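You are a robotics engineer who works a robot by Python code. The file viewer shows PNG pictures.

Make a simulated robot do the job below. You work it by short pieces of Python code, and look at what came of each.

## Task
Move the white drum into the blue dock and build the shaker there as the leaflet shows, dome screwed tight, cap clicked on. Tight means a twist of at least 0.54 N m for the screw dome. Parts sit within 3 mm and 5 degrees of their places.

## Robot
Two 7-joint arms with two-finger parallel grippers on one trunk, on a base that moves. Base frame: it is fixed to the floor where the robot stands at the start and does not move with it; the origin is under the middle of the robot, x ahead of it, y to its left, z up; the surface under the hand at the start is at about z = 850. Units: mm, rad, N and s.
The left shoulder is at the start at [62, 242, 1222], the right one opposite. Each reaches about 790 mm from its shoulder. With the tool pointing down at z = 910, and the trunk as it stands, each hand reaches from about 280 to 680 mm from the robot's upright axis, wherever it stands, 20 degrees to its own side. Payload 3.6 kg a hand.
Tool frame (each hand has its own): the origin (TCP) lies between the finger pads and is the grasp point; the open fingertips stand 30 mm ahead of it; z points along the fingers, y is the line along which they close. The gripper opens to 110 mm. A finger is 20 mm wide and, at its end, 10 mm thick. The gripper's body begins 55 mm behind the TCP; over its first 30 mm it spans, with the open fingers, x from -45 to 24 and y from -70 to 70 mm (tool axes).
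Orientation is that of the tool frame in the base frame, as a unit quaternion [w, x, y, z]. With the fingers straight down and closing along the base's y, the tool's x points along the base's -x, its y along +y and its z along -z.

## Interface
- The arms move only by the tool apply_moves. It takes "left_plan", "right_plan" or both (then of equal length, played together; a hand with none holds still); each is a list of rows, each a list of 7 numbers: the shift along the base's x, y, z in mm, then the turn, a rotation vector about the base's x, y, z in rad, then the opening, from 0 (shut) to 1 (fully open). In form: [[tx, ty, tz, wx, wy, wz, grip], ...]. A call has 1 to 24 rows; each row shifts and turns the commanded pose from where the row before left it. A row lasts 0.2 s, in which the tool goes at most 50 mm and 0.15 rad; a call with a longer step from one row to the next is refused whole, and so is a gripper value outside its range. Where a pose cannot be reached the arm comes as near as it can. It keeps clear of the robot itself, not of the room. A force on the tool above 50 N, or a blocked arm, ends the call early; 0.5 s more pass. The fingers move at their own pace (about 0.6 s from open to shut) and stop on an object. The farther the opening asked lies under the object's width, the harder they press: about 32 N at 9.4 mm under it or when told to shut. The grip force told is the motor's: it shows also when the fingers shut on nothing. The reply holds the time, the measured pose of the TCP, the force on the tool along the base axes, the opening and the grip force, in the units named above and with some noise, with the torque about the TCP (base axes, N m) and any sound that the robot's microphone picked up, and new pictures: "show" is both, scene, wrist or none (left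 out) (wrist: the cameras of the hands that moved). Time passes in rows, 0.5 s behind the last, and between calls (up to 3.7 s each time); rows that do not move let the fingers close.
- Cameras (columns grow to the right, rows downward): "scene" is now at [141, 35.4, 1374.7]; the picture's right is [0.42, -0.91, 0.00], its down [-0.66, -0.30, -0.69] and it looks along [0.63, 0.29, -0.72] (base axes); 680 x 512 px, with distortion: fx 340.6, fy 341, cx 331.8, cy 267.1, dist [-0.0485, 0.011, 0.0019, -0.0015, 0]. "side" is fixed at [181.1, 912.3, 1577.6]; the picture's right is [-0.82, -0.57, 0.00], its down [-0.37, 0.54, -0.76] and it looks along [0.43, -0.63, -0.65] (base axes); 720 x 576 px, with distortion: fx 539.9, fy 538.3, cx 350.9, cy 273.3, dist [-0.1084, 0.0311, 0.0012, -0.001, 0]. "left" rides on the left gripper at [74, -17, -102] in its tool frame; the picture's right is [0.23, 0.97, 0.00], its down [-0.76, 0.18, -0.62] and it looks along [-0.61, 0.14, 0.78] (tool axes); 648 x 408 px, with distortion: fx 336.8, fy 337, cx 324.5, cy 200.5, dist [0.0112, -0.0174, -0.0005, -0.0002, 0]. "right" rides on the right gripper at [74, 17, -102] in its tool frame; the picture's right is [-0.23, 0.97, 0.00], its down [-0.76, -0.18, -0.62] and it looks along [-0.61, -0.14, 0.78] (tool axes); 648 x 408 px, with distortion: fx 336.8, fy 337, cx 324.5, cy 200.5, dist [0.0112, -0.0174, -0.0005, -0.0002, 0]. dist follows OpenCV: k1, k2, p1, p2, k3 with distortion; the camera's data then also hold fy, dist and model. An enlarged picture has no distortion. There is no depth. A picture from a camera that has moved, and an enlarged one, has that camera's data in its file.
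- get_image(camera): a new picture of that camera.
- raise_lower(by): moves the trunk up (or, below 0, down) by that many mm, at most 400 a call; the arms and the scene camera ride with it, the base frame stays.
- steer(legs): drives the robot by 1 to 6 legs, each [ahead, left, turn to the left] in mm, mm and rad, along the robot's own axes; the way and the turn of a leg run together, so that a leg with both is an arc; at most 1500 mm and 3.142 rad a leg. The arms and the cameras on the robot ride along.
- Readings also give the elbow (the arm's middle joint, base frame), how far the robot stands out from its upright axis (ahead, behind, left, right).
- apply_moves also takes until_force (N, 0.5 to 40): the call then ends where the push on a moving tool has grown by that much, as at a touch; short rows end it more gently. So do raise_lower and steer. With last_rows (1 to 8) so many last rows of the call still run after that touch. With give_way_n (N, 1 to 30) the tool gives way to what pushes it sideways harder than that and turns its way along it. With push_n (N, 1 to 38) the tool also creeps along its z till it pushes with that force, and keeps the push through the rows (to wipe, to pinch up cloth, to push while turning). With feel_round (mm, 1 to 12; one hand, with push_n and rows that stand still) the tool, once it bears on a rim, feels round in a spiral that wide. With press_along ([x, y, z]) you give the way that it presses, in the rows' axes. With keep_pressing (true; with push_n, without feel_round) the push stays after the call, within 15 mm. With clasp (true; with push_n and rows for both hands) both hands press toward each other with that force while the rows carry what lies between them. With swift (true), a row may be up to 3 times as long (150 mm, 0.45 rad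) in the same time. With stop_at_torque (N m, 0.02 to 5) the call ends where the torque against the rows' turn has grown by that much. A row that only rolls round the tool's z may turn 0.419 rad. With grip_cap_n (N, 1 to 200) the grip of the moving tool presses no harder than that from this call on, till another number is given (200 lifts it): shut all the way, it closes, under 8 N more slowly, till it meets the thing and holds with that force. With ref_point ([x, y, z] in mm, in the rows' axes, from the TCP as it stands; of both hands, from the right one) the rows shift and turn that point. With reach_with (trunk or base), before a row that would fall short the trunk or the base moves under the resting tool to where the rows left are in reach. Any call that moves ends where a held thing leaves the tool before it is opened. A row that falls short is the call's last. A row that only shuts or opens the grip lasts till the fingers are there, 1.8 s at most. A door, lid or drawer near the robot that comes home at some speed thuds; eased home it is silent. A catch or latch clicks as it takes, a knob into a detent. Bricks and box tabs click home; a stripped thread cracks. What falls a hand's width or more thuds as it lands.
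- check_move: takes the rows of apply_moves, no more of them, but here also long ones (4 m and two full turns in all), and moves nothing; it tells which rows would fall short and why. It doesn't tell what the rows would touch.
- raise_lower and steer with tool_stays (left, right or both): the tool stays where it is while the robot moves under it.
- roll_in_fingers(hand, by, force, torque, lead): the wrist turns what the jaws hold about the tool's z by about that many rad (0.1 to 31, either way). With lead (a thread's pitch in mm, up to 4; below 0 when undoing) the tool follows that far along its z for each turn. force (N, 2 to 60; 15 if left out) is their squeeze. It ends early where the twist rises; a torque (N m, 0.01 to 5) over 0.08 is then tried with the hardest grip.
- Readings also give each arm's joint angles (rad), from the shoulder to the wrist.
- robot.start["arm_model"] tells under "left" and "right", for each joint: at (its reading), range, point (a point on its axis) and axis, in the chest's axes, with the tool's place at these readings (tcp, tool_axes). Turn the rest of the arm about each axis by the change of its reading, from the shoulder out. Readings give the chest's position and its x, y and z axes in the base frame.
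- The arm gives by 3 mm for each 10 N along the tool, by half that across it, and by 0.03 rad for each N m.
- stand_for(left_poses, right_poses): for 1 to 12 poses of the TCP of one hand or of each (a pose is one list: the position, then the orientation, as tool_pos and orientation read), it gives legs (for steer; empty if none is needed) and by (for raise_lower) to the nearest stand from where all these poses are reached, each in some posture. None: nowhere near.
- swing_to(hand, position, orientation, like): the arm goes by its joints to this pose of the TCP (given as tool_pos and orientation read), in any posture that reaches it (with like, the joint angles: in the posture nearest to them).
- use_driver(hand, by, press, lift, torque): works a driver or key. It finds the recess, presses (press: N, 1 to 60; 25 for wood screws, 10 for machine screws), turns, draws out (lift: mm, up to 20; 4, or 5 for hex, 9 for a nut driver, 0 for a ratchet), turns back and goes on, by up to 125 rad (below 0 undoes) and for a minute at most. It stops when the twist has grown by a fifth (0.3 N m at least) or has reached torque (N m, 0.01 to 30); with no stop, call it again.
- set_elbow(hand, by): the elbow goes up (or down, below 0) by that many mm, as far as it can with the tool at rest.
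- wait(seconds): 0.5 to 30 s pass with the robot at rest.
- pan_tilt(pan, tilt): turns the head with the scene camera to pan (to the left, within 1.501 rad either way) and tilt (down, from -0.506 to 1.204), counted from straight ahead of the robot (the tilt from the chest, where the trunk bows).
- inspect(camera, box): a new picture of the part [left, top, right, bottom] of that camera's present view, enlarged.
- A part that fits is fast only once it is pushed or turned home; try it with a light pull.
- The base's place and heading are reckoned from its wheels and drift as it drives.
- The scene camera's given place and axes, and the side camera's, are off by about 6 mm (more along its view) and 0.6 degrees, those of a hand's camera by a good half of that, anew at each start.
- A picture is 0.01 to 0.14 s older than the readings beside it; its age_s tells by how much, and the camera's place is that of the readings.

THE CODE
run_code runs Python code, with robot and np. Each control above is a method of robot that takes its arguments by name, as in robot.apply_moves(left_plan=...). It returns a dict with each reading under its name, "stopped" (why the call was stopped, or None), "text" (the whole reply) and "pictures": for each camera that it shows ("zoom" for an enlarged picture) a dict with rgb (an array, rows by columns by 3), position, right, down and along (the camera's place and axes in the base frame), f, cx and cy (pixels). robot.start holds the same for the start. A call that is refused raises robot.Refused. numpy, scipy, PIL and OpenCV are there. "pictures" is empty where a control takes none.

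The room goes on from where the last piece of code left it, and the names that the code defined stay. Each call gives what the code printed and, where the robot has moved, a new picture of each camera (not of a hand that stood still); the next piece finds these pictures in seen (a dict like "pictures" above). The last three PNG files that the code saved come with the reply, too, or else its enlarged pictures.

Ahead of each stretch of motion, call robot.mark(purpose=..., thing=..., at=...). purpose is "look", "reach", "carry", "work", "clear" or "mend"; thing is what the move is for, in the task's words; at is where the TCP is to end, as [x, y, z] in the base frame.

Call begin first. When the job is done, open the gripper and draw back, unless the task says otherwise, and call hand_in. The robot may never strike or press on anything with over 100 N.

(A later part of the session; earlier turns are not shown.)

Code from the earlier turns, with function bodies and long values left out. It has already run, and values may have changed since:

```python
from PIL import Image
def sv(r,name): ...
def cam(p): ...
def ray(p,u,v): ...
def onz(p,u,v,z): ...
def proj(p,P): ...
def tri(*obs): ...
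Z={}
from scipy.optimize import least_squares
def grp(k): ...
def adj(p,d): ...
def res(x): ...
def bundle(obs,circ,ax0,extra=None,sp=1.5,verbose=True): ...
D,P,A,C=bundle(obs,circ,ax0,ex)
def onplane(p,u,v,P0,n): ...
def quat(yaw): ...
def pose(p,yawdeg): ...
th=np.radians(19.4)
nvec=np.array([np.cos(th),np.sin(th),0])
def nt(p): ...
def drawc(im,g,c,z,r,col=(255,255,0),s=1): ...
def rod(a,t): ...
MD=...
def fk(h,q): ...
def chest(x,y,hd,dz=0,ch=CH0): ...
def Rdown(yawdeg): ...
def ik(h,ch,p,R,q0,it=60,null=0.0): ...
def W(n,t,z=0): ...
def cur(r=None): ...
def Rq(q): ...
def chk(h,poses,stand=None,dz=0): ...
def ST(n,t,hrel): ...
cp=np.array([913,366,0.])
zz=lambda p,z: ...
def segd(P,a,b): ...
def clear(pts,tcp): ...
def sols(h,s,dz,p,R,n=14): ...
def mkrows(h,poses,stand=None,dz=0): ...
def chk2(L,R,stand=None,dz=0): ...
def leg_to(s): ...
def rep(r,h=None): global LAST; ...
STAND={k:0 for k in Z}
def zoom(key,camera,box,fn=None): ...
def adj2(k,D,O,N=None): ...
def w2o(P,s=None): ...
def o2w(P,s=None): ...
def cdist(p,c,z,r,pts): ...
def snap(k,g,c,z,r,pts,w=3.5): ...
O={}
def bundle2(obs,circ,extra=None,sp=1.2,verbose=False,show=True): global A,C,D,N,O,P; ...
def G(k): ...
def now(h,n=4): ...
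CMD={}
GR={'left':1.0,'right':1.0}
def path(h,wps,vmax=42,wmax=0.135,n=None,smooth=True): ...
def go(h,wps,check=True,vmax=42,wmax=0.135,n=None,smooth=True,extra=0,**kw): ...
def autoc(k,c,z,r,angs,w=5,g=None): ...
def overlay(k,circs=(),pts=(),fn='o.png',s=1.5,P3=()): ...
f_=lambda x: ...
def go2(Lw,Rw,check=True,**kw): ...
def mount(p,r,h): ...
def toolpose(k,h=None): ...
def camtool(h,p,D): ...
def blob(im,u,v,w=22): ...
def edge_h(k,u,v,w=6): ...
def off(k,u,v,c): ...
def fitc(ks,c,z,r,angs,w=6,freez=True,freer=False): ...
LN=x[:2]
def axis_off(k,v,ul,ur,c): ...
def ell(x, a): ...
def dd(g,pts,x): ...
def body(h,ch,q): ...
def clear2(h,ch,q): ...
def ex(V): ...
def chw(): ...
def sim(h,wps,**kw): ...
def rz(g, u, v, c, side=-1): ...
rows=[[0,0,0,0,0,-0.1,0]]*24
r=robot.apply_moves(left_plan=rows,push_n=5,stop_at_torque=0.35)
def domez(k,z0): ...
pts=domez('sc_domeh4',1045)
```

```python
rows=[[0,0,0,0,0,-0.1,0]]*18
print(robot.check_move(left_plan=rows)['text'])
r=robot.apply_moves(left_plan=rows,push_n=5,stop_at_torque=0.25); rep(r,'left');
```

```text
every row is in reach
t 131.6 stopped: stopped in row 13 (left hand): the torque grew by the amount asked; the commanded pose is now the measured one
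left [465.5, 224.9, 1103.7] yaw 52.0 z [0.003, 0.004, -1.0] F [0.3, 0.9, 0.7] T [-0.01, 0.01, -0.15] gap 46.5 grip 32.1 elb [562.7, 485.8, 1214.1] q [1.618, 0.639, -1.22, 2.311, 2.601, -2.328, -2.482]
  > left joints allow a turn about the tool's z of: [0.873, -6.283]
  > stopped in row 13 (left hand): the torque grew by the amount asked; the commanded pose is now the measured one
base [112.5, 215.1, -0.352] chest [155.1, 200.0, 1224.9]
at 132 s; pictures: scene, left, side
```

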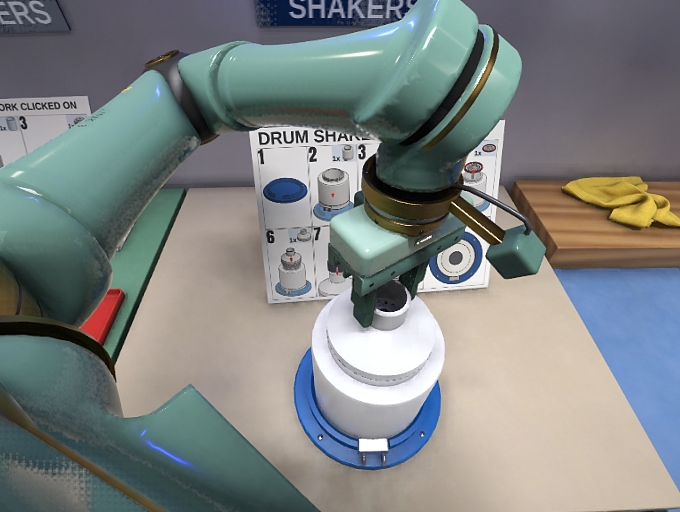

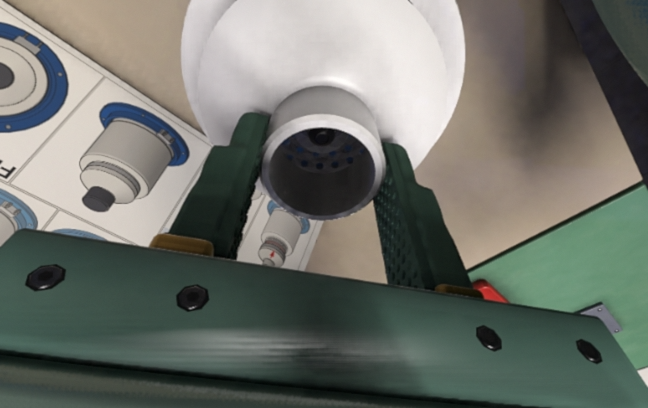

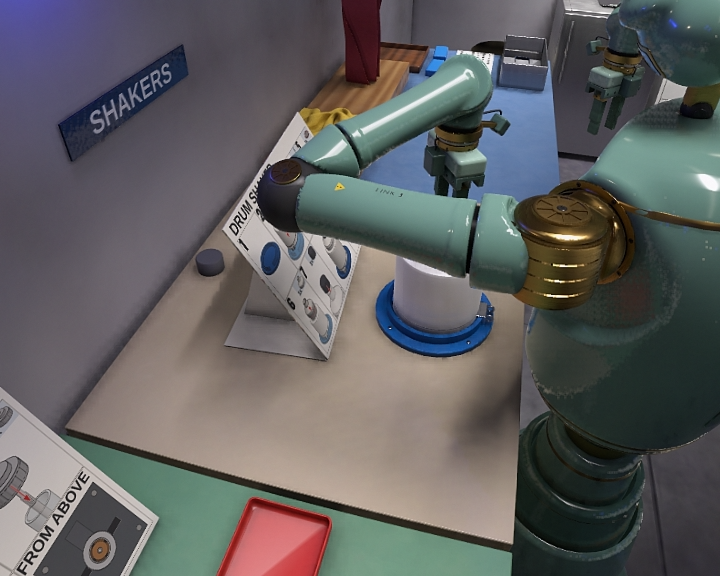

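```python
tq=-0.15; hist=[]
for i in range(6):
    step=0.06 if i==0 else float(np.clip((0.74-tq)/max(k_,1.0),0.012,0.12))
    r=robot.apply_moves(left_plan=[[0,0,0,0,0,-step/4,0]]*4,push_n=4,stop_at_torque=float(max(0.25,1.0-tq))); LAST=r
    t2=r['left_wrist_torque'][2]; k_=(t2-max(tq,0.09 if i==0 else tq))/step; tq=t2
    R=Rq(r['left_orientation']); print(round(step,3),'T',r['left_wrist_torque'],'yaw %.1f'%np.degrees(np.arctan2(-R[1,0],-R[0,0])),r['left_contact_force'],r['stopped'],[l for l in r['text'].split('\n') if 'sound' in l or 'heard' in l])
    if tq>=0.66 or r['stopped']: break
rep(r,'left')
zoom('sc_domeh5','scene',[290,250,470,475],'c.png');
```

```text
0.06 T [0.07, 0.04, 0.72] yaw 50.6 [-0.9, 0.9, 2.5] None []
t 132.8 stopped: None
left [465.4, 224.5, 1103.7] yaw 50.6 z [-0.002, 0.004, -1.0] F [-0.9, 0.9, 2.5] T [0.07, 0.04, 0.72] gap 46.8 grip 31.9 elb [562.8, 482.7, 1212.5] q [1.614, 0.637, -1.218, 2.309, 2.604, -2.334, -2.505]
  > left joints allow a turn about the tool's z of: [0.698, -6.283]
base [112.6, 215.1, -0.352] chest [154.7, 199.9, 1224.9]
at 133 s; pictures: scene, side, c.png
```

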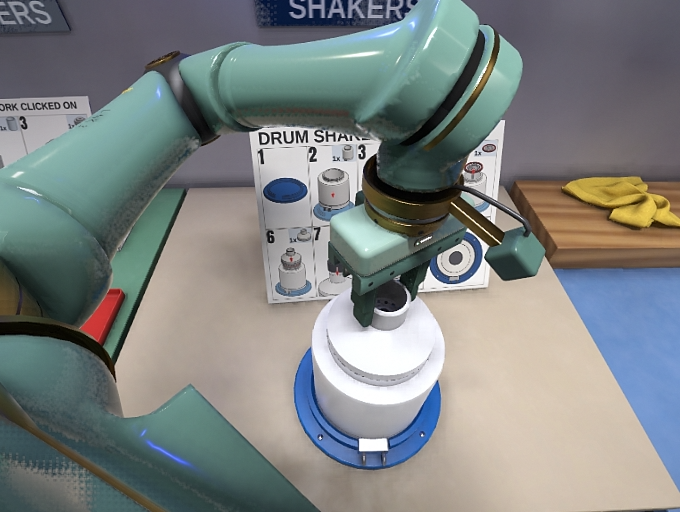

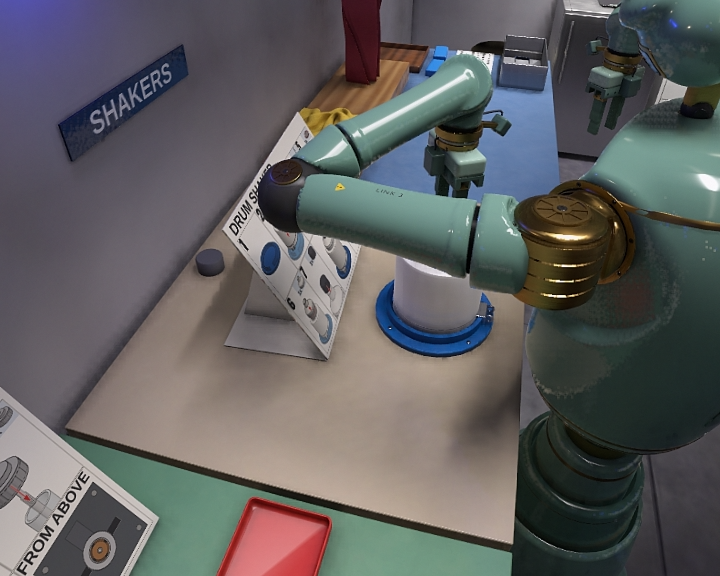

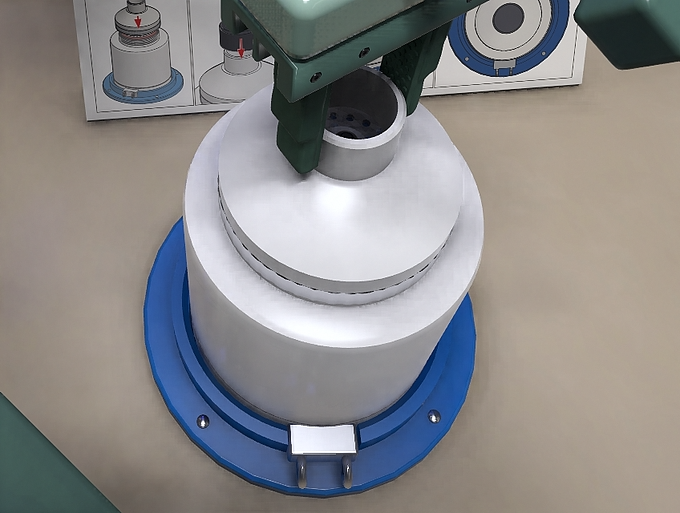

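```python
g=G('si_cap')
top=[(196,250),(225,208),(280,195),(335,210),(343,245),(290,281),(235,284)]
bot=[(207,328),(235,352),(272,358),(320,347),(352,324),(362,298)]
bot=snap('si_cap',g,cp[:2],853,27,bot,w=3)
s=least_squares(lambda x:cdist(g,x[:2],853,x[2],bot),[913,366,27]); print('cap bottom',s.x,s.fun.round(1)); CP=s.x[:2]; print(nt(CP))
s=least_squares(lambda x:cdist(g,CP,x[0],x[1],top),[885,26]); print('cap top',s.x,s.fun.round(1))
TLw=tri((G('si_cap'),343,88),(G('sc_0'),233,100),(G('sc_f'),249,128)); TRw=tri((G('si_0'),298,111),(G('sc_f'),505,120)); print(TLw,nt(TLw[0]),TRw,nt(TRw[0]))
TLw,TRw=TLw[0],TRw[0]; BLw=P['leafBL']; BRw=BLw+TRw-TLw
LE=np.array([BLw+(TLw-BLw)*a+(TRw-TLw)*b for a in np.linspace(0,1,28) for b in np.linspace(0,1,44)])
def chest2(x,y,hd,dz):
    pit=np.radians(12)*(426-dz)/763; pos=np.array([360*np.sin(pit),0,1224.5+dz]); R=rod([0,0,1],hd)
    return R@pos+[x,y,0],R@rod([0,1,0],pit)
def swivel(h,ch,p,R,q,steps=14,sgn=1):
    out=[]
    for i in range(steps):
        t,Rt,pts,axs=fk(h,q); J=np.r_[np.cross(axs,t-pts).T/300,axs.T]; nv=np.linalg.svd(J)[2][-1]
        dzl=(ch[1]@(fk(h,q+nv*0.01)[2][3]-pts[3]))[2]
        q2,e,_=ik(h,ch,p,R,q+nv*np.sign(dzl)*sgn*0.2,it=30)
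        if e>2e-3: break
        q=q2; out.append((clear2(h,ch,q),q))
    return out
qd=np.array([1.57,1.14,-1.57,0.79,2.16,-1.76,0.75])
for nb in (200,):
  for hd in (-60,-70,-80):
    for tb in (-40,20,80):
      for dz in (0,70):
        s=ST(nb,tb,hd); ch=chest2(*s,dz); p=zz(CP,900); R=Rdown(19.4)
        q,e,_=ik('left',ch,p,R,qd,it=150)
        if e>2e-3: print(nb,tb,hd,dz,'out'); continue
        o=swivel('left',ch,p,R,q); 
        if not o: continue
        b=max(o,key=lambda x:x[0][0]); print(nb,tb,hd,dz,'start',clear2('left',ch,q)[0],'best',b[0],b[1].round(2))
```

```text
cap bottom [918.04 368.98  28.29] [-0.   0.1  0.  -0.  -0.1  0. ]
[988.  43.]
cap top [884.84  26.57] [-2.6  1.  -0.5  0.9  2.5 -0.  -1. ]
(array([ 704.03,  495.8 , 1115.55]), [1.0, 1.3, 0.4]) [829. 234.] (array([ 869.96,  109.4 , 1117.09]), [1.4, 1.4]) [ 857. -186.]
200 -40 -60 0 start -1 best (13, 2, 3, 31, 1217) [ 1.95  1.41 -2.54  0.91  2.43 -1.25  0.74]
200 -40 -60 70 start 13 best (26, 2, 3, 87, 1241) [ 1.43  1.2  -2.44  0.63  2.83 -1.1   0.48]
200 20 -60 0 start -7 best (19, 2, 3, 39, 1221) [ 1.89  1.27 -2.54  0.9   2.5  -1.23  0.81]
200 20 -60 70 start 10 best (25, 2, 3, 89, 1236) [ 1.44  1.1  -2.41  0.6   2.8  -1.13  0.6 ]
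200 80 -60 0 start -14 best (21, 2, 3, 61, 1219) [ 1.82  1.12 -2.54  0.81  2.61 -1.23  0.86]
200 80 -60 70 start 2 best (15, 2, 3, 94, 1216) [ 1.37  0.95 -2.35  0.43  2.83 -1.22  0.68]
200 -40 -70 0 start 11 best (31, 2, 3, 48, 1250) [-0.1   1.75 -0.89  0.96  2.83 -1.05  0.45]
200 -40 -70 70 start 30 best (31, 2, 3, 96, 1252) [ 1.2   1.47 -2.22  0.72  2.82 -1.04  0.41]
200 20 -70 0 start 11 best (35, 2, 3, 39, 1254) [-0.55  1.81 -0.44  0.98  2.83 -1.03  0.56]
200 20 -70 70 start 28 best (35, 2, 3, 93, 1255) [ 1.48  1.37 -2.5   0.75  2.8  -1.03  0.53]
200 80 -70 0 start 4 best (15, 1, 3, 44, 1215) [ 2.01  1.47 -2.54  0.95  2.36 -1.27  0.93]
200 80 -70 70 start 24 best (34, 2, 3, 99, 1250) [ 1.5   1.25 -2.52  0.7   2.83 -1.05  0.62]
200 -40 -80 0 start 8 best (25, 2, 3, 63, 1243) [ 1.07  1.83 -2.06  0.9   2.83 -1.09  0.38]
200 -40 -80 70 out
200 20 -80 0 start 15 best (33, 2, 3, 44, 1253) [ 0.64  1.78 -1.65  0.97  2.83 -1.04  0.48]
200 20 -80 70 out
200 80 -80 0 start 18 best (36, 2, 3, 39, 1253) [ 0.14  1.75 -1.12  0.99  2.81 -1.04  0.6 ]
200 80 -80 70 start 36 best (37, 2, 3, 95, 1258) [ 1.25  1.5  -2.3   0.76  2.83 -1.01  0.54]
at 133 s; pictures: none, as the robot has not moved
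```

```python
def clear2(h,ch,q):
    caps,el=body(h,ch,q)
    lf=[segd(LE,a,b)-r for a,b,r in caps]
    t,R,_,_=fk(h,q); tcp=ch[1]@t+ch[0]; Rw=ch[1]@R
    lf.append(segd(LE,tcp+Rw@[0,-35,20],tcp+Rw@[0,35,20])-14)
    wall=min(1060-max(a@nvec,b@nvec)-r for a,b,r in caps)
    dm_=np.array([[*LN,z] for z in (1000,1030,1060)]); drum=min(segd(dm_,a,b)-r-45 for a,b,r in caps[:4])
    return round(min(lf)),int(np.argmin(lf)),round(wall),round(drum),round(el[2])
bw=o2w([112.6,215.1,0]); s2w=(bw[0],bw[1],-0.352+O[2][2]); print(nt(bw),np.degrees(s2w[2]-th))
q0=np.array(LAST['left_joint angles']); ch2=chest2(*s2w,70)
q0,e,_=ik('left',ch2,o2w(LAST['left_tool_pos'])+[0,0,70],Rdown(50.6),q0)
for s3n in [(200,60,-75),(200,70,-78),(205,50,-72)]:
  for qs in ([1.9,0.8,-1.8,1.0,2.5,-1.7,1.0],[2.3,0.7,-2.2,1.0,2.6,-1.4,1.0]):
    pm=W(850,110,1215)
    q1,e,_=ik('left',ch2,pm,Rdown(21),qs,it=200); print(s3n,'q1',q1.round(2),round(e,4))
    pathq=[q0+(q1-q0)*u for u in np.linspace(0,1,15)]
    tz=[(ch2[1]@fk('left',q)[0]+ch2[0]) for q in pathq]
    print('  swing min z',min(t[2] for t in tz).round(0),'leaf',min(clear2('left',ch2,q)[0] for q in pathq))
    s3=ST(*s3n); q=q1; mn=999
    for u in np.linspace(0,1,12):
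        ch=chest2(*(np.array(s2w)*(1-u)+np.array(s3)*u),70); q,e,_=ik('left',ch,pm,Rdown(21),q); mn=min(mn,clear2('left',ch,q)[0])
    print('  after drive',q.round(2),mn)
    res_=[]
    for p in [W(920,75,1205),zz(CP,1170)]+[zz(CP,z) for z in (1120,1070,1020,980,950,925,900)]:
        q,e,_=ik('left',ch,p,Rdown(21),q); res_.append(clear2('left',ch,q)[:3]+(round(e,3),))
    print('  ',[(a,b) for a,b,c,d in res_],'wall',min(x[2] for x in res_),'err',max(x[3] for x in res_),q.round(2))
```

```text
[179. 166.] -39.8330115224824
(200, 60, -75) q1 [ 2.14  0.81 -2.03  1.19  2.54 -1.95  1.67] 0.0
  swing min z 1170.0 leaf 49
  after drive [ 1.86  2.19 -1.26  1.8   2.83 -2.83  2.19] 66
   [(91, 9), (109, 1), (81, 1), (52, 1), (25, 1), (4, 1), (-12, 1), (-27, 2), (-38, 3)] wall 18 err 0.06 [ 2.94  2.12 -2.54  0.95  1.53 -1.72  1.03]
(200, 60, -75) q1 [ 2.34  0.69 -2.46  1.19  2.71 -1.7   1.46] 0.0
  swing min z 1152.0 leaf 41
  after drive [ 1.86  2.19 -1.26  1.8   2.83 -2.83  2.19] 66
   [(91, 9), (109, 1), (81, 1), (52, 1), (25, 1), (4, 1), (-12, 1), (-27, 2), (-38, 3)] wall 18 err 0.06 [ 2.94  2.12 -2.54  0.95  1.53 -1.72  1.03]
(200, 70, -78) q1 [ 2.14  0.81 -2.03  1.19  2.54 -1.95  1.67] 0.0
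  swing min z 1170.0 leaf 49
  after drive [ 1.85  2.25 -1.24  1.8   2.83 -2.83  2.19] 66
   [(91, 9), (103, 1), (73, 1), (41, 1), (12, 1), (-7, 1), (-19, 2), (-26, 2), (-40, 2)] wall 18 err 0.022 [ 2.94  2.1  -2.54  0.84  1.55 -1.69  0.98]
(200, 70, -78) q1 [ 2.34  0.69 -2.46  1.19  2.71 -1.7   1.46] 0.0
  swing min z 1152.0 leaf 41
  after drive [ 1.85  2.25 -1.24  1.8   2.83 -2.83  2.19] 66
   [(91, 9), (103, 1), (73, 1), (41, 1), (12, 1), (-7, 1), (-19, 2), (-26, 2), (-40, 2)] wall 18 err 0.022 [ 2.94  2.1  -2.54  0.84  1.55 -1.69  0.98]
(205, 50, -72) q1 [ 2.14  0.81 -2.03  1.19  2.54 -1.95  1.67] 0.0
  swing min z 1170.0 leaf 49
  after drive [ 1.87  2.14 -1.27  1.82  2.83 -2.82  2.2 ] 66
   [(91, 9), (115, 1), (90, 1), (64, 1), (40, 1), (1, 1), (-13, 2), (-30, 2), (-40, 3)] wall 18 err 0.094 [ 2.94  2.15 -2.54  1.06  1.52 -1.75  1.07]
(205, 50, -72) q1 [ 2.34  0.69 -2.46  1.19  2.71 -1.7   1.46] 0.0
  swing min z 1152.0 leaf 41
  after drive [ 1.87  2.14 -1.27  1.82  2.83 -2.82  2.2 ] 66
   [(91, 9), (115, 1), (90, 1), (64, 1), (40, 1), (1, 1), (-13, 2), (-30, 2), (-40, 3)] wall 18 err 0.094 [ 2.94  2.15 -2.54  1.06  1.52 -1.75  1.07]
at 133 s; pictures: none, as the robot has not moved
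```

```python
def ik_sw(ch,p,R,q,target):
    q,e,_=ik('left',ch,p,R,q,it=150)
    for i in range(25):
        d=target-(q[0]+q[2])
        if abs(d)<0.02: break
        t,Rt,pts,axs=fk('left',q); J=np.r_[np.cross(axs,t-pts).T/300,axs.T]; nv=np.linalg.svd(J)[2][-1]; s_=nv[0]+nv[2]
        q2,e2,_=ik('left',ch,p,R,q+nv*np.clip(d/s_,-0.2,0.2),it=30)
        if e2>2e-3: break
        q,e=q2,e2
    return q,e
for s3n in [(200,40,-68),(200,50,-72),(200,70,-76),(205,40,-70)]:
  for sw in (-0.6,-0.85):
    s3=ST(*s3n); ch=chest2(*s3,70)
    qg,e=ik_sw(ch,zz(CP,900),Rdown(21),[1.4,1.35,-2.2,0.75,2.7,-1.1,0.5],sw)
    print(s3n,sw,'grasp',qg.round(2),round(e,4),clear2('left',ch,qg),'dist',np.linalg.norm(ch[1]@MD['left']['pt'][1]+ch[0]-zz(CP,1090)).round(0))
    q=qg; rs=[]
    for p in [zz(CP,z) for z in (930,960,1000,1050,1100,1160)]+[W(960,43,1200)]:
        q,e,_=ik('left',ch,p,Rdown(21),q); rs.append(clear2('left',ch,q)[:2])
    print('    up',rs,q.round(2))
    pathq=[q0+(q-q0)*u for u in np.linspace(0,1,13)]
    tz=[(ch[1]@fk('left',qq)[0]+ch[0]) for qq in pathq]
    print('    swing',[tuple(int(v) for v in (*nt(t),t[2])) for t in tz[::2]],'leaf',min(clear2('left',ch,qq)[0] for qq in pathq),'wall',min(clear2('left',ch,qq)[2] for qq in pathq),'drum',min(clear2('left',ch,qq)[3] for qq in pathq))
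```

```text
(200, 40, -68) -0.6 grasp [ 0.95  1.35 -1.55  0.72  2.35 -1.2   0.78] 0.0 (20, 2, 18, 117, 1230) dist 582.0
    up [(41, 2), (54, 8), (40, 8), (54, 8), (90, 8), (133, 9), (119, 9)] [ 1.46  1.68 -1.05  1.22  2.38 -2.38  1.64]
    swing [(444, -215, 1173), (523, -250, 1177), (620, -258, 1179), (725, -232, 1180), (825, -170, 1183), (907, -76, 1189), (960, 43, 1199)] leaf 31 wall 47 drum 130
(200, 40, -68) -0.85 grasp [ 1.34  1.32 -2.19  0.72  2.62 -1.1   0.68] 0.0 (30, 2, 18, 121, 1244) dist 582.0
    up [(49, 2), (54, 8), (40, 8), (54, 8), (90, 8), (133, 9), (119, 9)] [ 2.16  1.66 -1.65  1.22  2.38 -2.53  1.74]
    swing [(444, -215, 1173), (534, -253, 1189), (639, -260, 1211), (746, -230, 1231), (844, -164, 1241), (919, -69, 1232), (960, 43, 1200)] leaf 85 wall 47 drum 131
(200, 50, -72) -0.6 grasp [ 0.59  1.42 -1.19  0.75  2.35 -1.19  0.78] 0.0 (22, 2, 18, 117, 1232) dist 579.0
    up [(45, 2), (54, 8), (40, 8), (54, 8), (90, 8), (133, 9), (119, 9)] [ 0.72  1.94 -0.77  1.23  2.5  -1.91  1.32]
    swing [(425, -222, 1173), (497, -243, 1152), (588, -240, 1124), (691, -206, 1102), (795, -140, 1099), (889, -52, 1128), (960, 43, 1199)] leaf -11 wall 47 drum 119
(200, 50, -72) -0.85 grasp [ 1.25  1.41 -2.11  0.75  2.62 -1.08  0.67] 0.0 (32, 2, 18, 122, 1248) dist 579.0
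    up [(50, 2), (54, 8), (40, 8), (54, 8), (90, 8), (133, 9), (119, 9)] [ 1.81  1.75 -1.33  1.23  2.38 -2.48  1.7 ]
    swing [(425, -222, 1173), (512, -263, 1184), (617, -274, 1197), (728, -248, 1208), (831, -182, 1215), (913, -82, 1213), (960, 43, 1199)] leaf 63 wall 47 drum 133
(200, 70, -76) -0.6 grasp [ 0.15  1.44 -0.75  0.76  2.35 -1.18  0.79] 0.0 (23, 2, 18, 118, 1233) dist 579.0
    up [(50, 2), (53, 8), (40, 8), (54, 8), (90, 8), (133, 9), (119, 9)] [ 0.32  2.19 -0.94  1.24  2.83 -1.51  0.96]
    swing [(406, -217, 1173), (471, -217, 1129), (552, -199, 1084), (650, -157, 1050), (759, -90, 1046), (868, -14, 1093), (960, 43, 1199)] leaf -24 wall 47 drum 115
(200, 70, -76) -0.85 grasp [ 0.98  1.47 -1.83  0.76  2.61 -1.08  0.68] 0.0 (32, 2, 18, 123, 1249) dist 579.0
    up [(52, 3), (54, 8), (40, 8), (54, 8), (90, 8), (133, 9), (119, 9)] [ 1.27  1.88 -1.03  1.24  2.41 -2.19  1.52]
    swing [(406, -217, 1173), (485, -254, 1168), (585, -266, 1159), (696, -242, 1152), (805, -180, 1153), (897, -82, 1167), (960, 43, 1199)] leaf 7 wall 47 drum 128
(205, 40, -70) -0.6 grasp [ 0.73  1.42 -1.34  0.8   2.33 -1.17  0.8 ] 0.0 (25, 2, 18, 119, 1236) dist 576.0
    up [(46, 2), (53, 8), (40, 8), (54, 8), (90, 8), (133, 9), (119, 9)] [ 0.98  1.84 -0.81  1.26  2.43 -2.11  1.47]
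    swing [(440, -224, 1173), (514, -250, 1162), (607, -252, 1146), (710, -221, 1132), (811, -157, 1131), (897, -65, 1151), (960, 43, 1199)] leaf -10 wall 47 drum 123
(205, 40, -70) -0.85 grasp [ 1.35  1.4  -2.2   0.8   2.59 -1.06  0.69] 0.0 (34, 3, 18, 124, 1252) dist 576.0
    up [(51, 3), (54, 8), (40, 8), (54, 8), (90, 8), (133, 9), (119, 9)] [ 1.96  1.73 -1.45  1.26  2.4  -2.53  1.75]
    swing [(440, -224, 1173), (528, -262, 1187), (633, -269, 1203), (741, -240, 1219), (840, -174, 1227), (917, -76, 1222), (960, 43, 1199)] leaf 73 wall 47 drum 132
at 133 s; pictures: none, as the robot has not moved
```

```python
im=robot.get_image(camera='right')['pictures']['right']; Z['r_f']=im; STAND['r_f']=2
Image.fromarray(np.clip(im['rgb']*1.8,0,255).astype(np.uint8)).save('a.png')
g=G('r_f')
for uv in [(645,185),(645,248)]:
    print(uv,[(z,nt(onz(g,*uv,z)).tolist()) for z in (0,300,600,900)])
s3=ST(203,40,-69); ch=chest2(*s3,70)
for sw in (-0.3,-0.6,-0.85):
    qh,e=ik_sw(ch,W(965,43,1200),Rdown(21),[1.9,1.2,-2.2,1.2,2.6,-1.6,1.2],sw); q=qh; rs=[]
    for p in [zz(CP,z) for z in (1160,1100,1050,1000,960,930,900)]:
        q,e2,_=ik('left',ch,p,Rdown(21),q); rs.append(clear2('left',ch,q)[:2])
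    pathq=[q0+(qh-q0)*u for u in np.linspace(0,1,13)]
    print(sw,qh.round(2),round(e,4),rs,q.round(2),'swing leaf',min(clear2('left',ch,qq)[0] for qq in pathq),'wall',min(clear2('left',ch,qq)[2] for qq in pathq),'minz',min((ch[1]@fk('left',qq)[0]+ch[0])[2] for qq in pathq).round(0))
```

```text
(645, 185) [(0, [-1424.0, -372.0]), (300, [-1009.0, -371.0]), (600, [-594.0, -371.0]), (900, [-179.0, -371.0])]
(645, 248) [(0, [-1851.0, -151.0]), (300, [-1332.0, -205.0]), (600, [-813.0, -258.0]), (900, [-294.0, -311.0])]
-0.3 [ 0.33  2.03 -0.63  1.21  2.65 -1.7   1.14] 0.0 [(133, 9), (90, 8), (54, 8), (40, 8), (54, 8), (32, 2), (5, 1)] [ 0.34  1.32 -0.63  0.77  2.05 -1.34  0.89] swing leaf -18 wall 42 minz 1066.0
-0.6 [ 0.14  2.16 -0.71  1.21  2.83 -1.53  0.96] 0.0 [(133, 9), (90, 8), (54, 8), (40, 8), (41, 1), (11, 1), (-15, 1)] [ 0.19  1.22 -0.2   0.77  1.82 -1.49  0.94] swing leaf -24 wall 42 minz 1046.0
-0.85 [ 0.14  2.16 -0.7   1.21  2.83 -1.53  0.96] 0.0 [(133, 9), (90, 8), (54, 8), (40, 8), (41, 1), (11, 1), (-15, 1)] [ 0.19  1.22 -0.2   0.77  1.82 -1.49  0.94] swing leaf -24 wall 42 minz 1046.0
at 133 s; pictures: a.png
```

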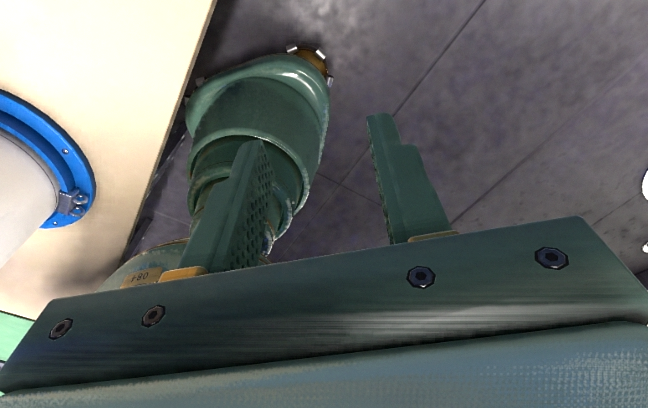

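```python
robot.mark(purpose='clear',thing='dome',at=[465,224,1174])
r=robot.apply_moves(left_plan=[[0,0,0,0,0,0,0.72]]); GR['left']=0.72
r=rep(robot.raise_lower(by=70),'left'); print(r['chest axes'])
zoom('l_domedone','left',[110,0,530,265],'a.png')
s3=ST(203,40,-69); p=w2o([s3[0],s3[1],0]); s3o=(p[0],p[1],s3[2]-O[2][2]); lg=leg_to(s3o); print(lg)
CPo=w2o(zz(CP,0))
if r['left_tool_pos'][2]>1160:
    robot.mark(purpose='reach',thing='cap',at=[float(CPo[0]),float(CPo[1]),898])
    r=rep(robot.steer(legs=[lg])); stand=3; O[3]=O[2].copy()
```

```text
t 134.9 stopped: None
left [466.0, 223.7, 1170.7] yaw 49.0 z [0.0, 0.004, -1.0] F [0.2, 0.4, -0.2] T [0.03, -0.01, -0.02] gap 79.7 grip 0.1 elb [543.5, 494.9, 1309.8] q [1.682, 0.663, -1.358, 2.253, 2.505, -2.161, -2.717]
base [112.5, 215.1, -0.352] chest [139.7, 205.2, 1292.9]
[[0.9373, -0.3415, -0.0696], [0.3423, 0.9396, 0.0001], [0.0654, -0.024, 0.9976]]
[117.91960804056254, -54.84176141006717, -0.5090599818239301]
t 136.9 stopped: None
left [494.3, -54.3, 1172.3] yaw 20.5 z [0.004, 0.003, -1.0] F [-0.1, 1.5, -0.3] T [-0.03, 0.01, -0.01] gap 79.7 grip 0.0 elb [695.4, 148.8, 1308.6] q [1.684, 0.663, -1.356, 2.253, 2.506, -2.162, -2.717]
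right [170.2, -369.3, 1198.1] yaw 126.0 z [0.002, 0.004, -1.0] F [-0.1, 0.5, -0.4] T [0.0, 0.02, -0.03] gap 44.1 grip 0.0 elb [-108.3, -373.1, 1300.0] q [1.618, 1.265, -1.197, 2.189, -2.246, 2.363, 0.164]
base [187.1, 103.8, -0.844] chest [198.9, 86.9, 1293.5]
at 137 s; pictures: scene, right, left, side, a.png
```

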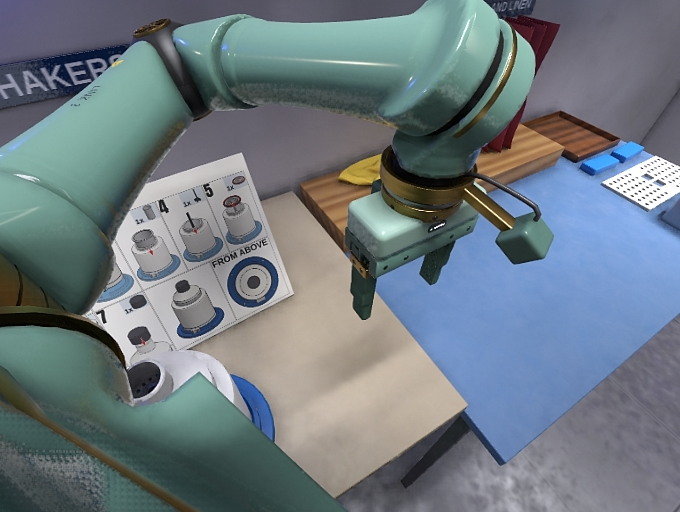

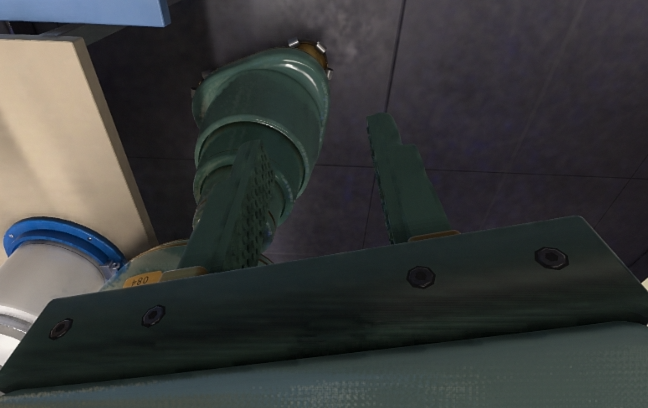

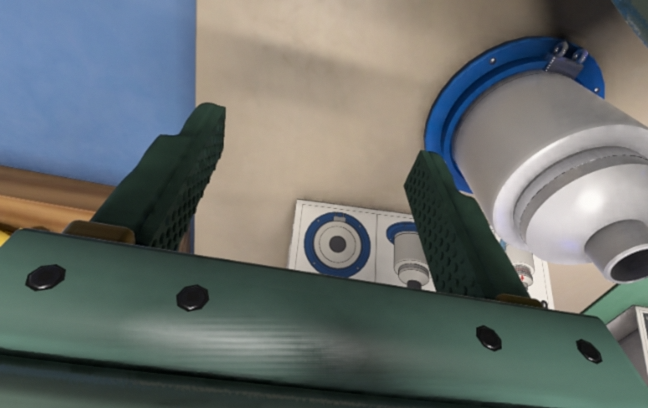

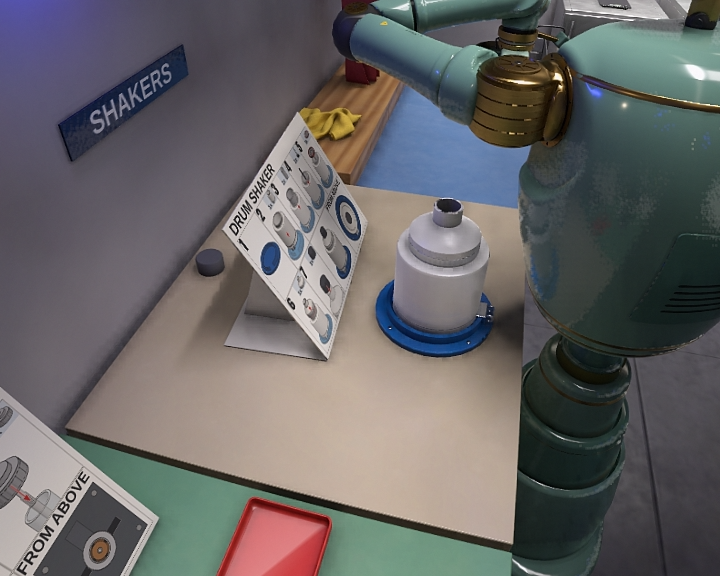

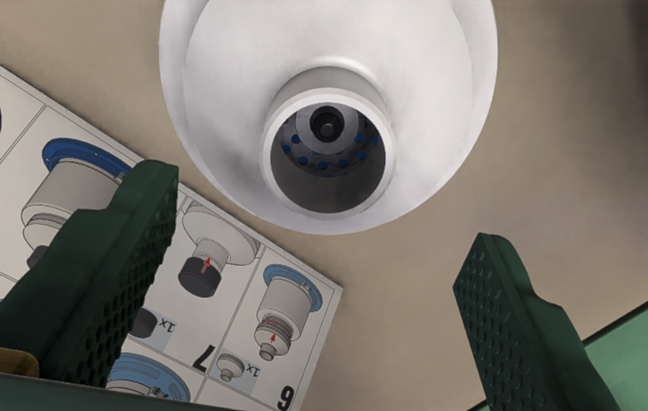

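```python
zoom('l_reg3','left',[400,20,648,290],'a.png'); zoom('sc_reg3','scene',[150,140,320,330],'b.png'); zoom('si_done','side',[385,185,505,300],'c.png')
for k,X in [('l_reg3',[P['A'],P['B'],P['leafBL']]),('sc_reg3',[TRw,BRw])]: print(k,proj(G(k),X).round(0))
```

```text
l_reg3 [[388.  65.]
 [544. 110.]
 [460. 322.]]
sc_reg3 [[367.  36.]
 [505. 417.]]
at 137 s; pictures: a.png, b.png, c.png
```

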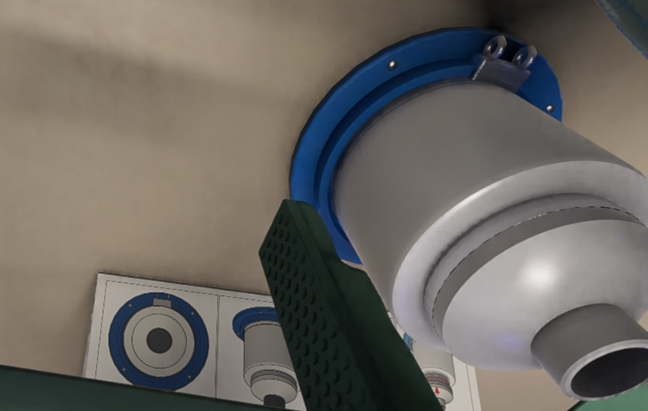

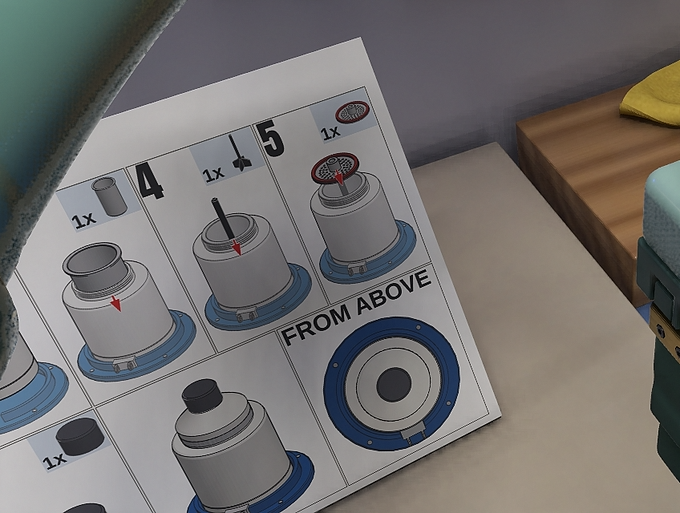

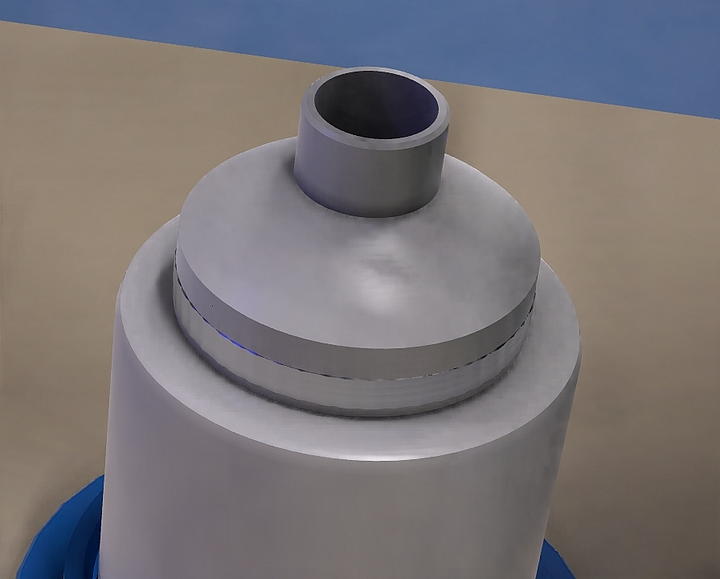

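```python
def reg(s,items,verbose=True):
    o0=O[s].copy()
    def f(o):
        O[s]=o; return np.r_[np.concatenate([proj(G(k),X)[0]-[u,v] for k,u,v,X in items]),(o-o0)/[8,8,0.015]]
    z=least_squares(f,o0,x_scale=[1,1,0.003],loss='soft_l1'); O[s]=z.x; print('odo',s,z.x[:2].round(1),np.degrees(z.x[2]).round(2),z.fun.round(1))
BRm=onz(G('sc_f'),489.5,287,854); print(BRm,BRw)
reg(3,[('l_reg3',392,65,P['A']),('l_reg3',549,109,P['B']),('l_reg3',97,273,BRm),('sc_reg3',360,37,TRw),('sc_reg3',501,417,BRm)])
ch=chw(); q0=np.array(LAST['left_joint angles']); shw=ch[1]@MD['left']['pt'][1]+ch[0]; print('shoulder',nt(shw),shw[2],'dist',np.linalg.norm(shw-zz(CP,1088)))
print('fk check',ch[1]@fk('left',q0)[0]+ch[0]-o2w(LAST['left_tool_pos']))
for sw in (-0.6,-0.85,-1.0):
    qg,e=ik_sw(ch,zz(CP,898),Rdown(21),[1.4,1.35,-2.2,0.75,2.7,-1.1,0.5],sw); print(sw,'grasp',qg.round(2),round(e,4),clear2('left',ch,qg))
    q=qg; rs=[]
    for p in [zz(CP,z) for z in (930,960,1000,1050,1100,1150)]+[W(975,43,1180)]:
        q,e,_=ik('left',ch,p,Rdown(21),q); rs.append(clear2('left',ch,q)[:2])
    pathq=[q0+(q-q0)*u for u in np.linspace(0,1,21)]
    tz=[(ch[1]@fk('left',qq)[0]+ch[0]) for qq in pathq]
    print('    up',rs,q.round(2))
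    print('    swing',[tuple(int(v) for v in (*nt(t),t[2])) for t in tz[::4]],'leaf',min(clear2('left',ch,qq)[0] for qq in pathq),'wall',min(clear2('left',ch,qq)[2] for qq in pathq),'drum',min(clear2('left',ch,qq)[3] for qq in pathq))
```

```text
[735.49  45.76 854.  ] [731.75  50.07 855.51]
odo 3 [ 3.3 -3.8] -0.7 [ 0.2  0.3  0.4  0.3 -3.1 -1.8 -3.   0.8  2.4 -1.7  0.3 -0.5 -0.5]
shoulder [450.  85.] 1292.39793 dist 577.6275315885351
fk check [-0.56  1.27  0.6 ]
-0.6 grasp [ 0.83  1.37 -1.43  0.77  2.3  -1.19  0.83] 0.0 (21, 2, 18, 119, 1230)
    up [(43, 2), (53, 8), (40, 8), (54, 8), (90, 8), (132, 9), (125, 9)] [ 1.24  1.68 -0.97  1.17  2.32 -2.23  1.52]
    swing [(447, -218, 1172), (541, -260, 1174), (663, -259, 1166), (791, -205, 1157), (902, -100, 1158), (975, 43, 1180)] leaf 5 wall 32 drum 130
-0.85 grasp [ 1.31  1.35 -2.16  0.78  2.56 -1.08  0.72] 0.0 (31, 3, 18, 124, 1247)
    up [(50, 3), (53, 8), (40, 8), (54, 8), (90, 8), (132, 9), (125, 9)] [ 2.03  1.66 -1.63  1.17  2.3  -2.37  1.6 ]
    swing [(447, -218, 1172), (557, -263, 1191), (687, -261, 1210), (815, -203, 1220), (918, -97, 1212), (975, 43, 1180)] leaf 63 wall 31 drum 137
-1.0 grasp [ 1.49  1.31 -2.49  0.77  2.73 -1.03  0.65] 0.0 (36, 3, 18, 125, 1255)
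    up [(54, 3), (53, 8), (40, 8), (54, 8), (90, 8), (128, 1), (125, 9)] [ 2.43  1.66 -1.97  1.17  2.29 -2.44  1.65]
    swing [(447, -218, 1172), (567, -264, 1200), (704, -255, 1234), (833, -189, 1253), (929, -80, 1238), (975, 43, 1180)] leaf 93 wall 30 drum 136
at 137 s; pictures: none, as the robot has not moved
```

```python
tgt=W(968,43,1190); qh,e,_=ik('left',ch,tgt,Rdown(21),[2.3,1.66,-1.86,1.17,2.29,-2.42,1.63]); print(qh.round(2),e)
pathq=[q0+(qh-q0)*u for u in np.linspace(0,1,21)]; print(min(clear2('left',ch,qq)[0] for qq in pathq),min(clear2('left',ch,qq)[2] for qq in pathq))
YW=21-np.degrees(O[3][2]); po=w2o(tgt)
r=rep(robot.swing_to(hand='left',position=[float(x) for x in po],orientation=[float(x) for x in quat(np.radians(YW))],like=[float(x) for x in qh]),'left')
CMD['left']=(po,Rdown(YW))
zoom('l_cap0','left',[150,0,500,260],'a.png')
overlay('l_cap0',[(CP,885,26.6),(CP,853,28.3)],fn='a.png',P3=[TLw+(TRw-TLw)*u for u in np.linspace(0,1,20)])
print(clear2('left',chw(),np.array(LAST['left_joint angles'])))
```

```text
[ 2.31  1.67 -1.83  1.21  2.34 -2.5   1.72] 2.3657346060068338e-05
90 38
t 142.1 stopped: None
left [893.9, 371.0, 1189.9] yaw 21.8 z [-0.002, 0.002, -1.0] F [0.0, -0.4, 0.4] T [0.02, 0.02, 0.0] gap 79.7 grip 0.0 elb [627.6, 438.7, 1288.5] q [2.026, 1.662, -1.576, 1.201, 2.353, -2.464, 1.691]
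base [187.1, 104.0, -0.844] chest [199.3, 85.4, 1289.6]
(121, 9, 38, 134, 1289)
at 142 s; pictures: scene, left, side, a.png
```

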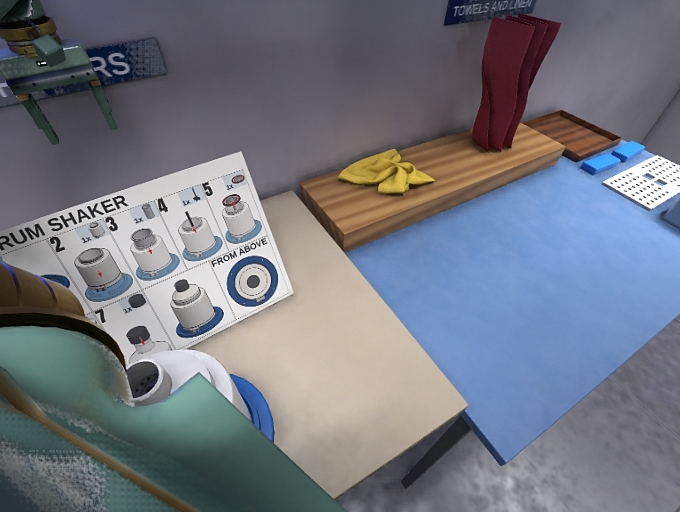

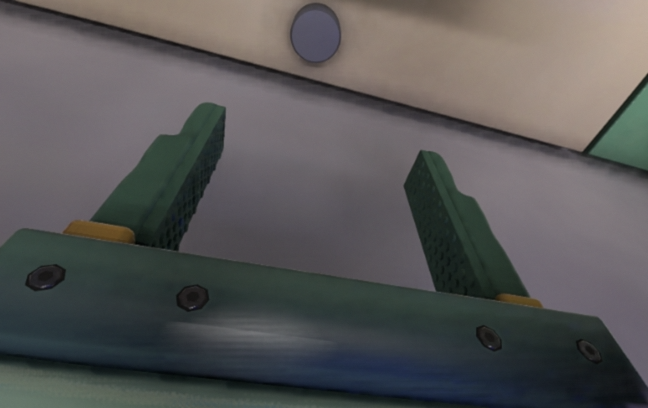

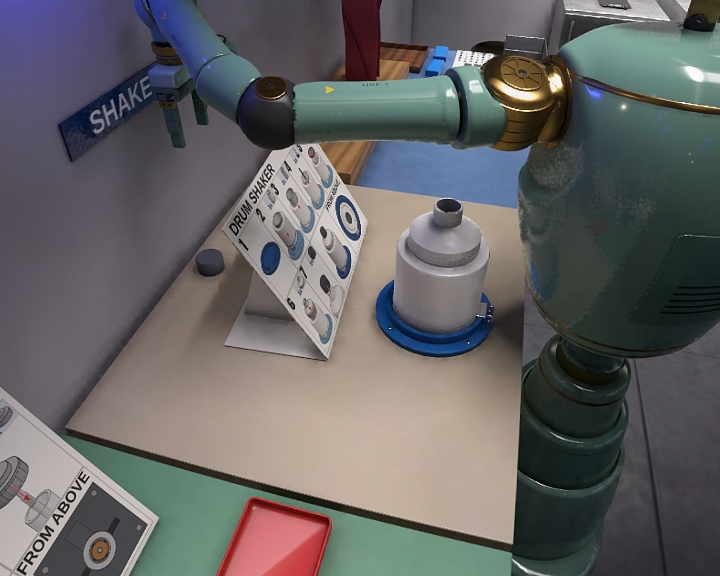

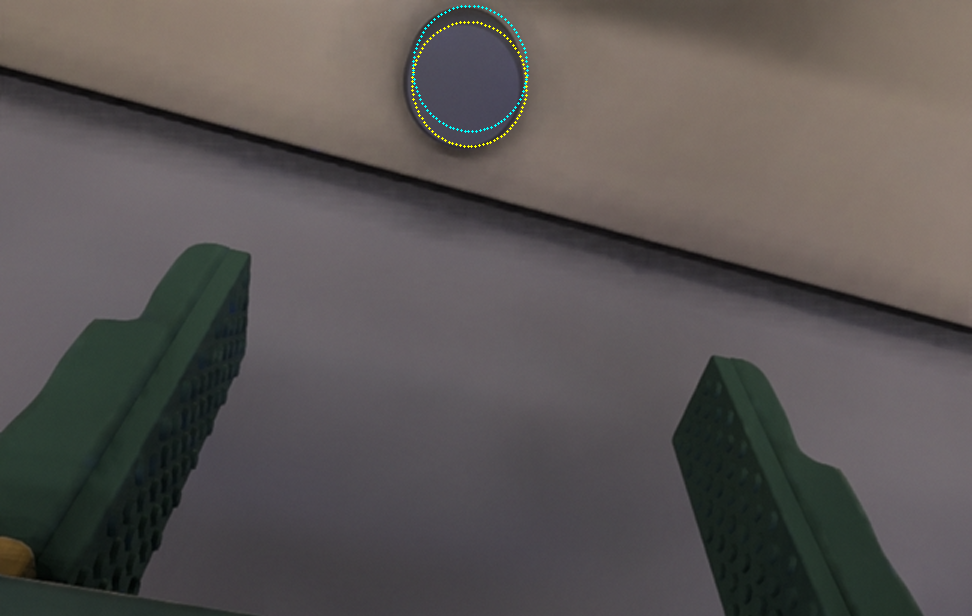

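```python
g=G('l_cap0'); print([nt(onz(g,u/1.5,v/1.5,853)) for u,v in [(20,70),(480,195),(950,320)]])
CP2=CP+(onz(g,466/1.5,83/1.5,885)[:2]-CP); print(CP2,nt(CP2))
wp=[(w2o(zz(CP2,1130)-nvec*5),None,0.75),(w2o(zz(CP2,1015)-nvec*2),None,0.75)]
a=sim('left',wp,vmax=25); print(a[:,:3].T)
r=go('left',wp,vmax=25)
q=np.array(LAST['left_joint angles']); ch=chw(); print(clear2('left',ch,q))
rs=[]
for z in (980,950,925,898):
    q,e,_=ik('left',ch,zz(CP2,z),Rdown(21),q); rs.append(clear2('left',ch,q))
print(rs,q)
zoom('si_reach','side',[120,60,360,300],'a.png');
```

```text
[array([1046., -172.]), array([1047.,   64.]), array([1046.,  358.])]
[917.51 367.07] [987.  41.]
rows 9 leaf 38.0 part 8.0 wall 21.0 drum 131.0 err 0.0 q [ 1.82  1.62 -2.05  1.09  2.16 -1.55  1.13]
[[121. 122. 120. 100.  81.  64.  49.  40.  38.]
 [  9.   9.   8.   8.   8.   8.   8.   8.   8.]
 [ 35.  30.  25.  24.  23.  22.  21.  21.  21.]]
t 144.2 stopped: None
left [909.1, 376.5, 1013.9] yaw 21.7 z [-0.003, 0.004, -1.0] F [1.4, 1.0, -0.3] T [0.0, 0.01, -0.03] gap 82.1 grip 0.1 elb [632.9, 430.5, 1279.0] q [1.716, 1.616, -1.958, 1.089, 2.164, -1.545, 1.129]
  > left joints allow a turn about the tool's z of: [4.014, -1.745]
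base [187.1, 104.0, -0.844] chest [199.5, 85.4, 1289.6]
(37, 8, 22, 132, 1278)
[(43, 8, 19, 130, 1275), (57, 8, 19, 128, 1270), (46, 3, 19, 126, 1261), (31, 3, 19, 121, 1247)] [ 1.35  1.36 -2.19  0.8   2.54 -1.08  0.74]
at 144 s; pictures: scene, left, side, a.png
```

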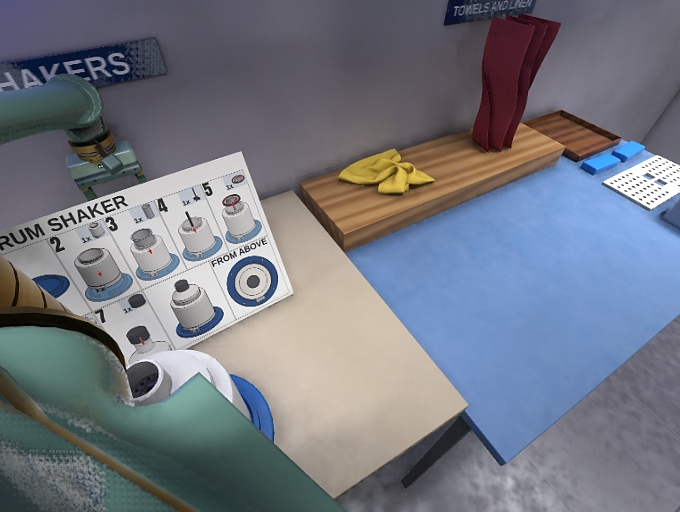

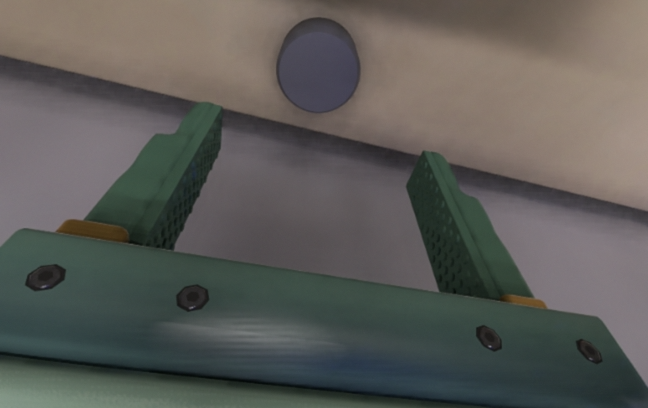

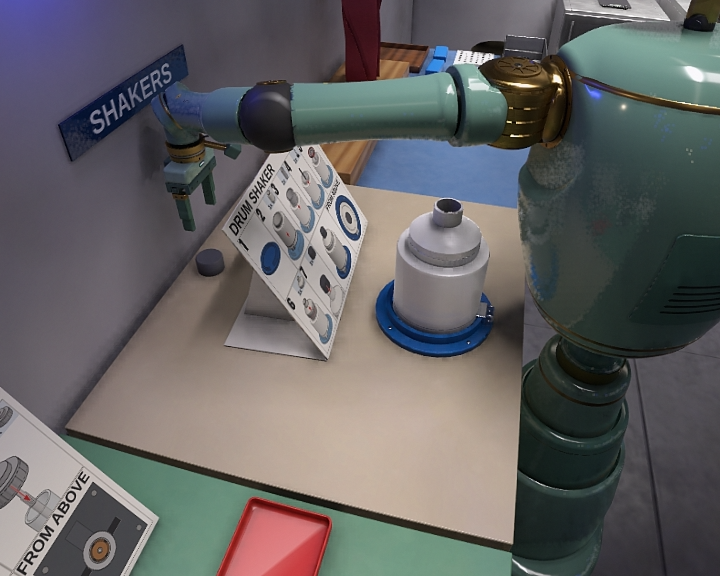

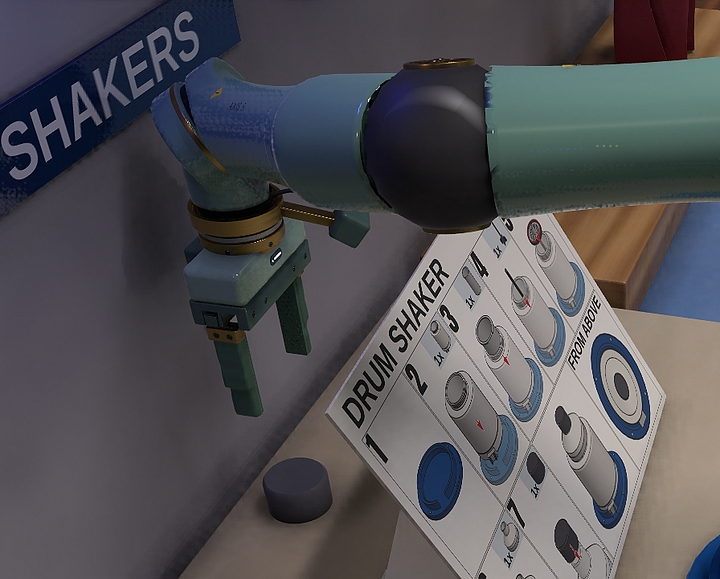

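```python
zoom('l_cap1','left',[230,0,410,130])
x=fitc(['l_cap1'],CP2,882,28.3,[np.r_[-60:100:10,110:130:10,270:300:10]],w=8,freez=False,freer=True)
overlay('l_cap1',[(x[:2],882,x[3]),(x[:2],853,28.3)],fn='a.png')
tp,tR=toolpose('l_cap1'); meas=(tp*2+np.array(LAST['left_tool_pos']))/3; print(meas,CMD['left'][0],w2o(zz(x,0)))
```

```text
fit [918.9 366.6 882.   28.5] rms 1.24 21
[ 910.6   376.25 1013.77] [ 910.28  375.77 1015.  ] [913.58 376.04   0.  ]
at 144 s; pictures: a.png
```

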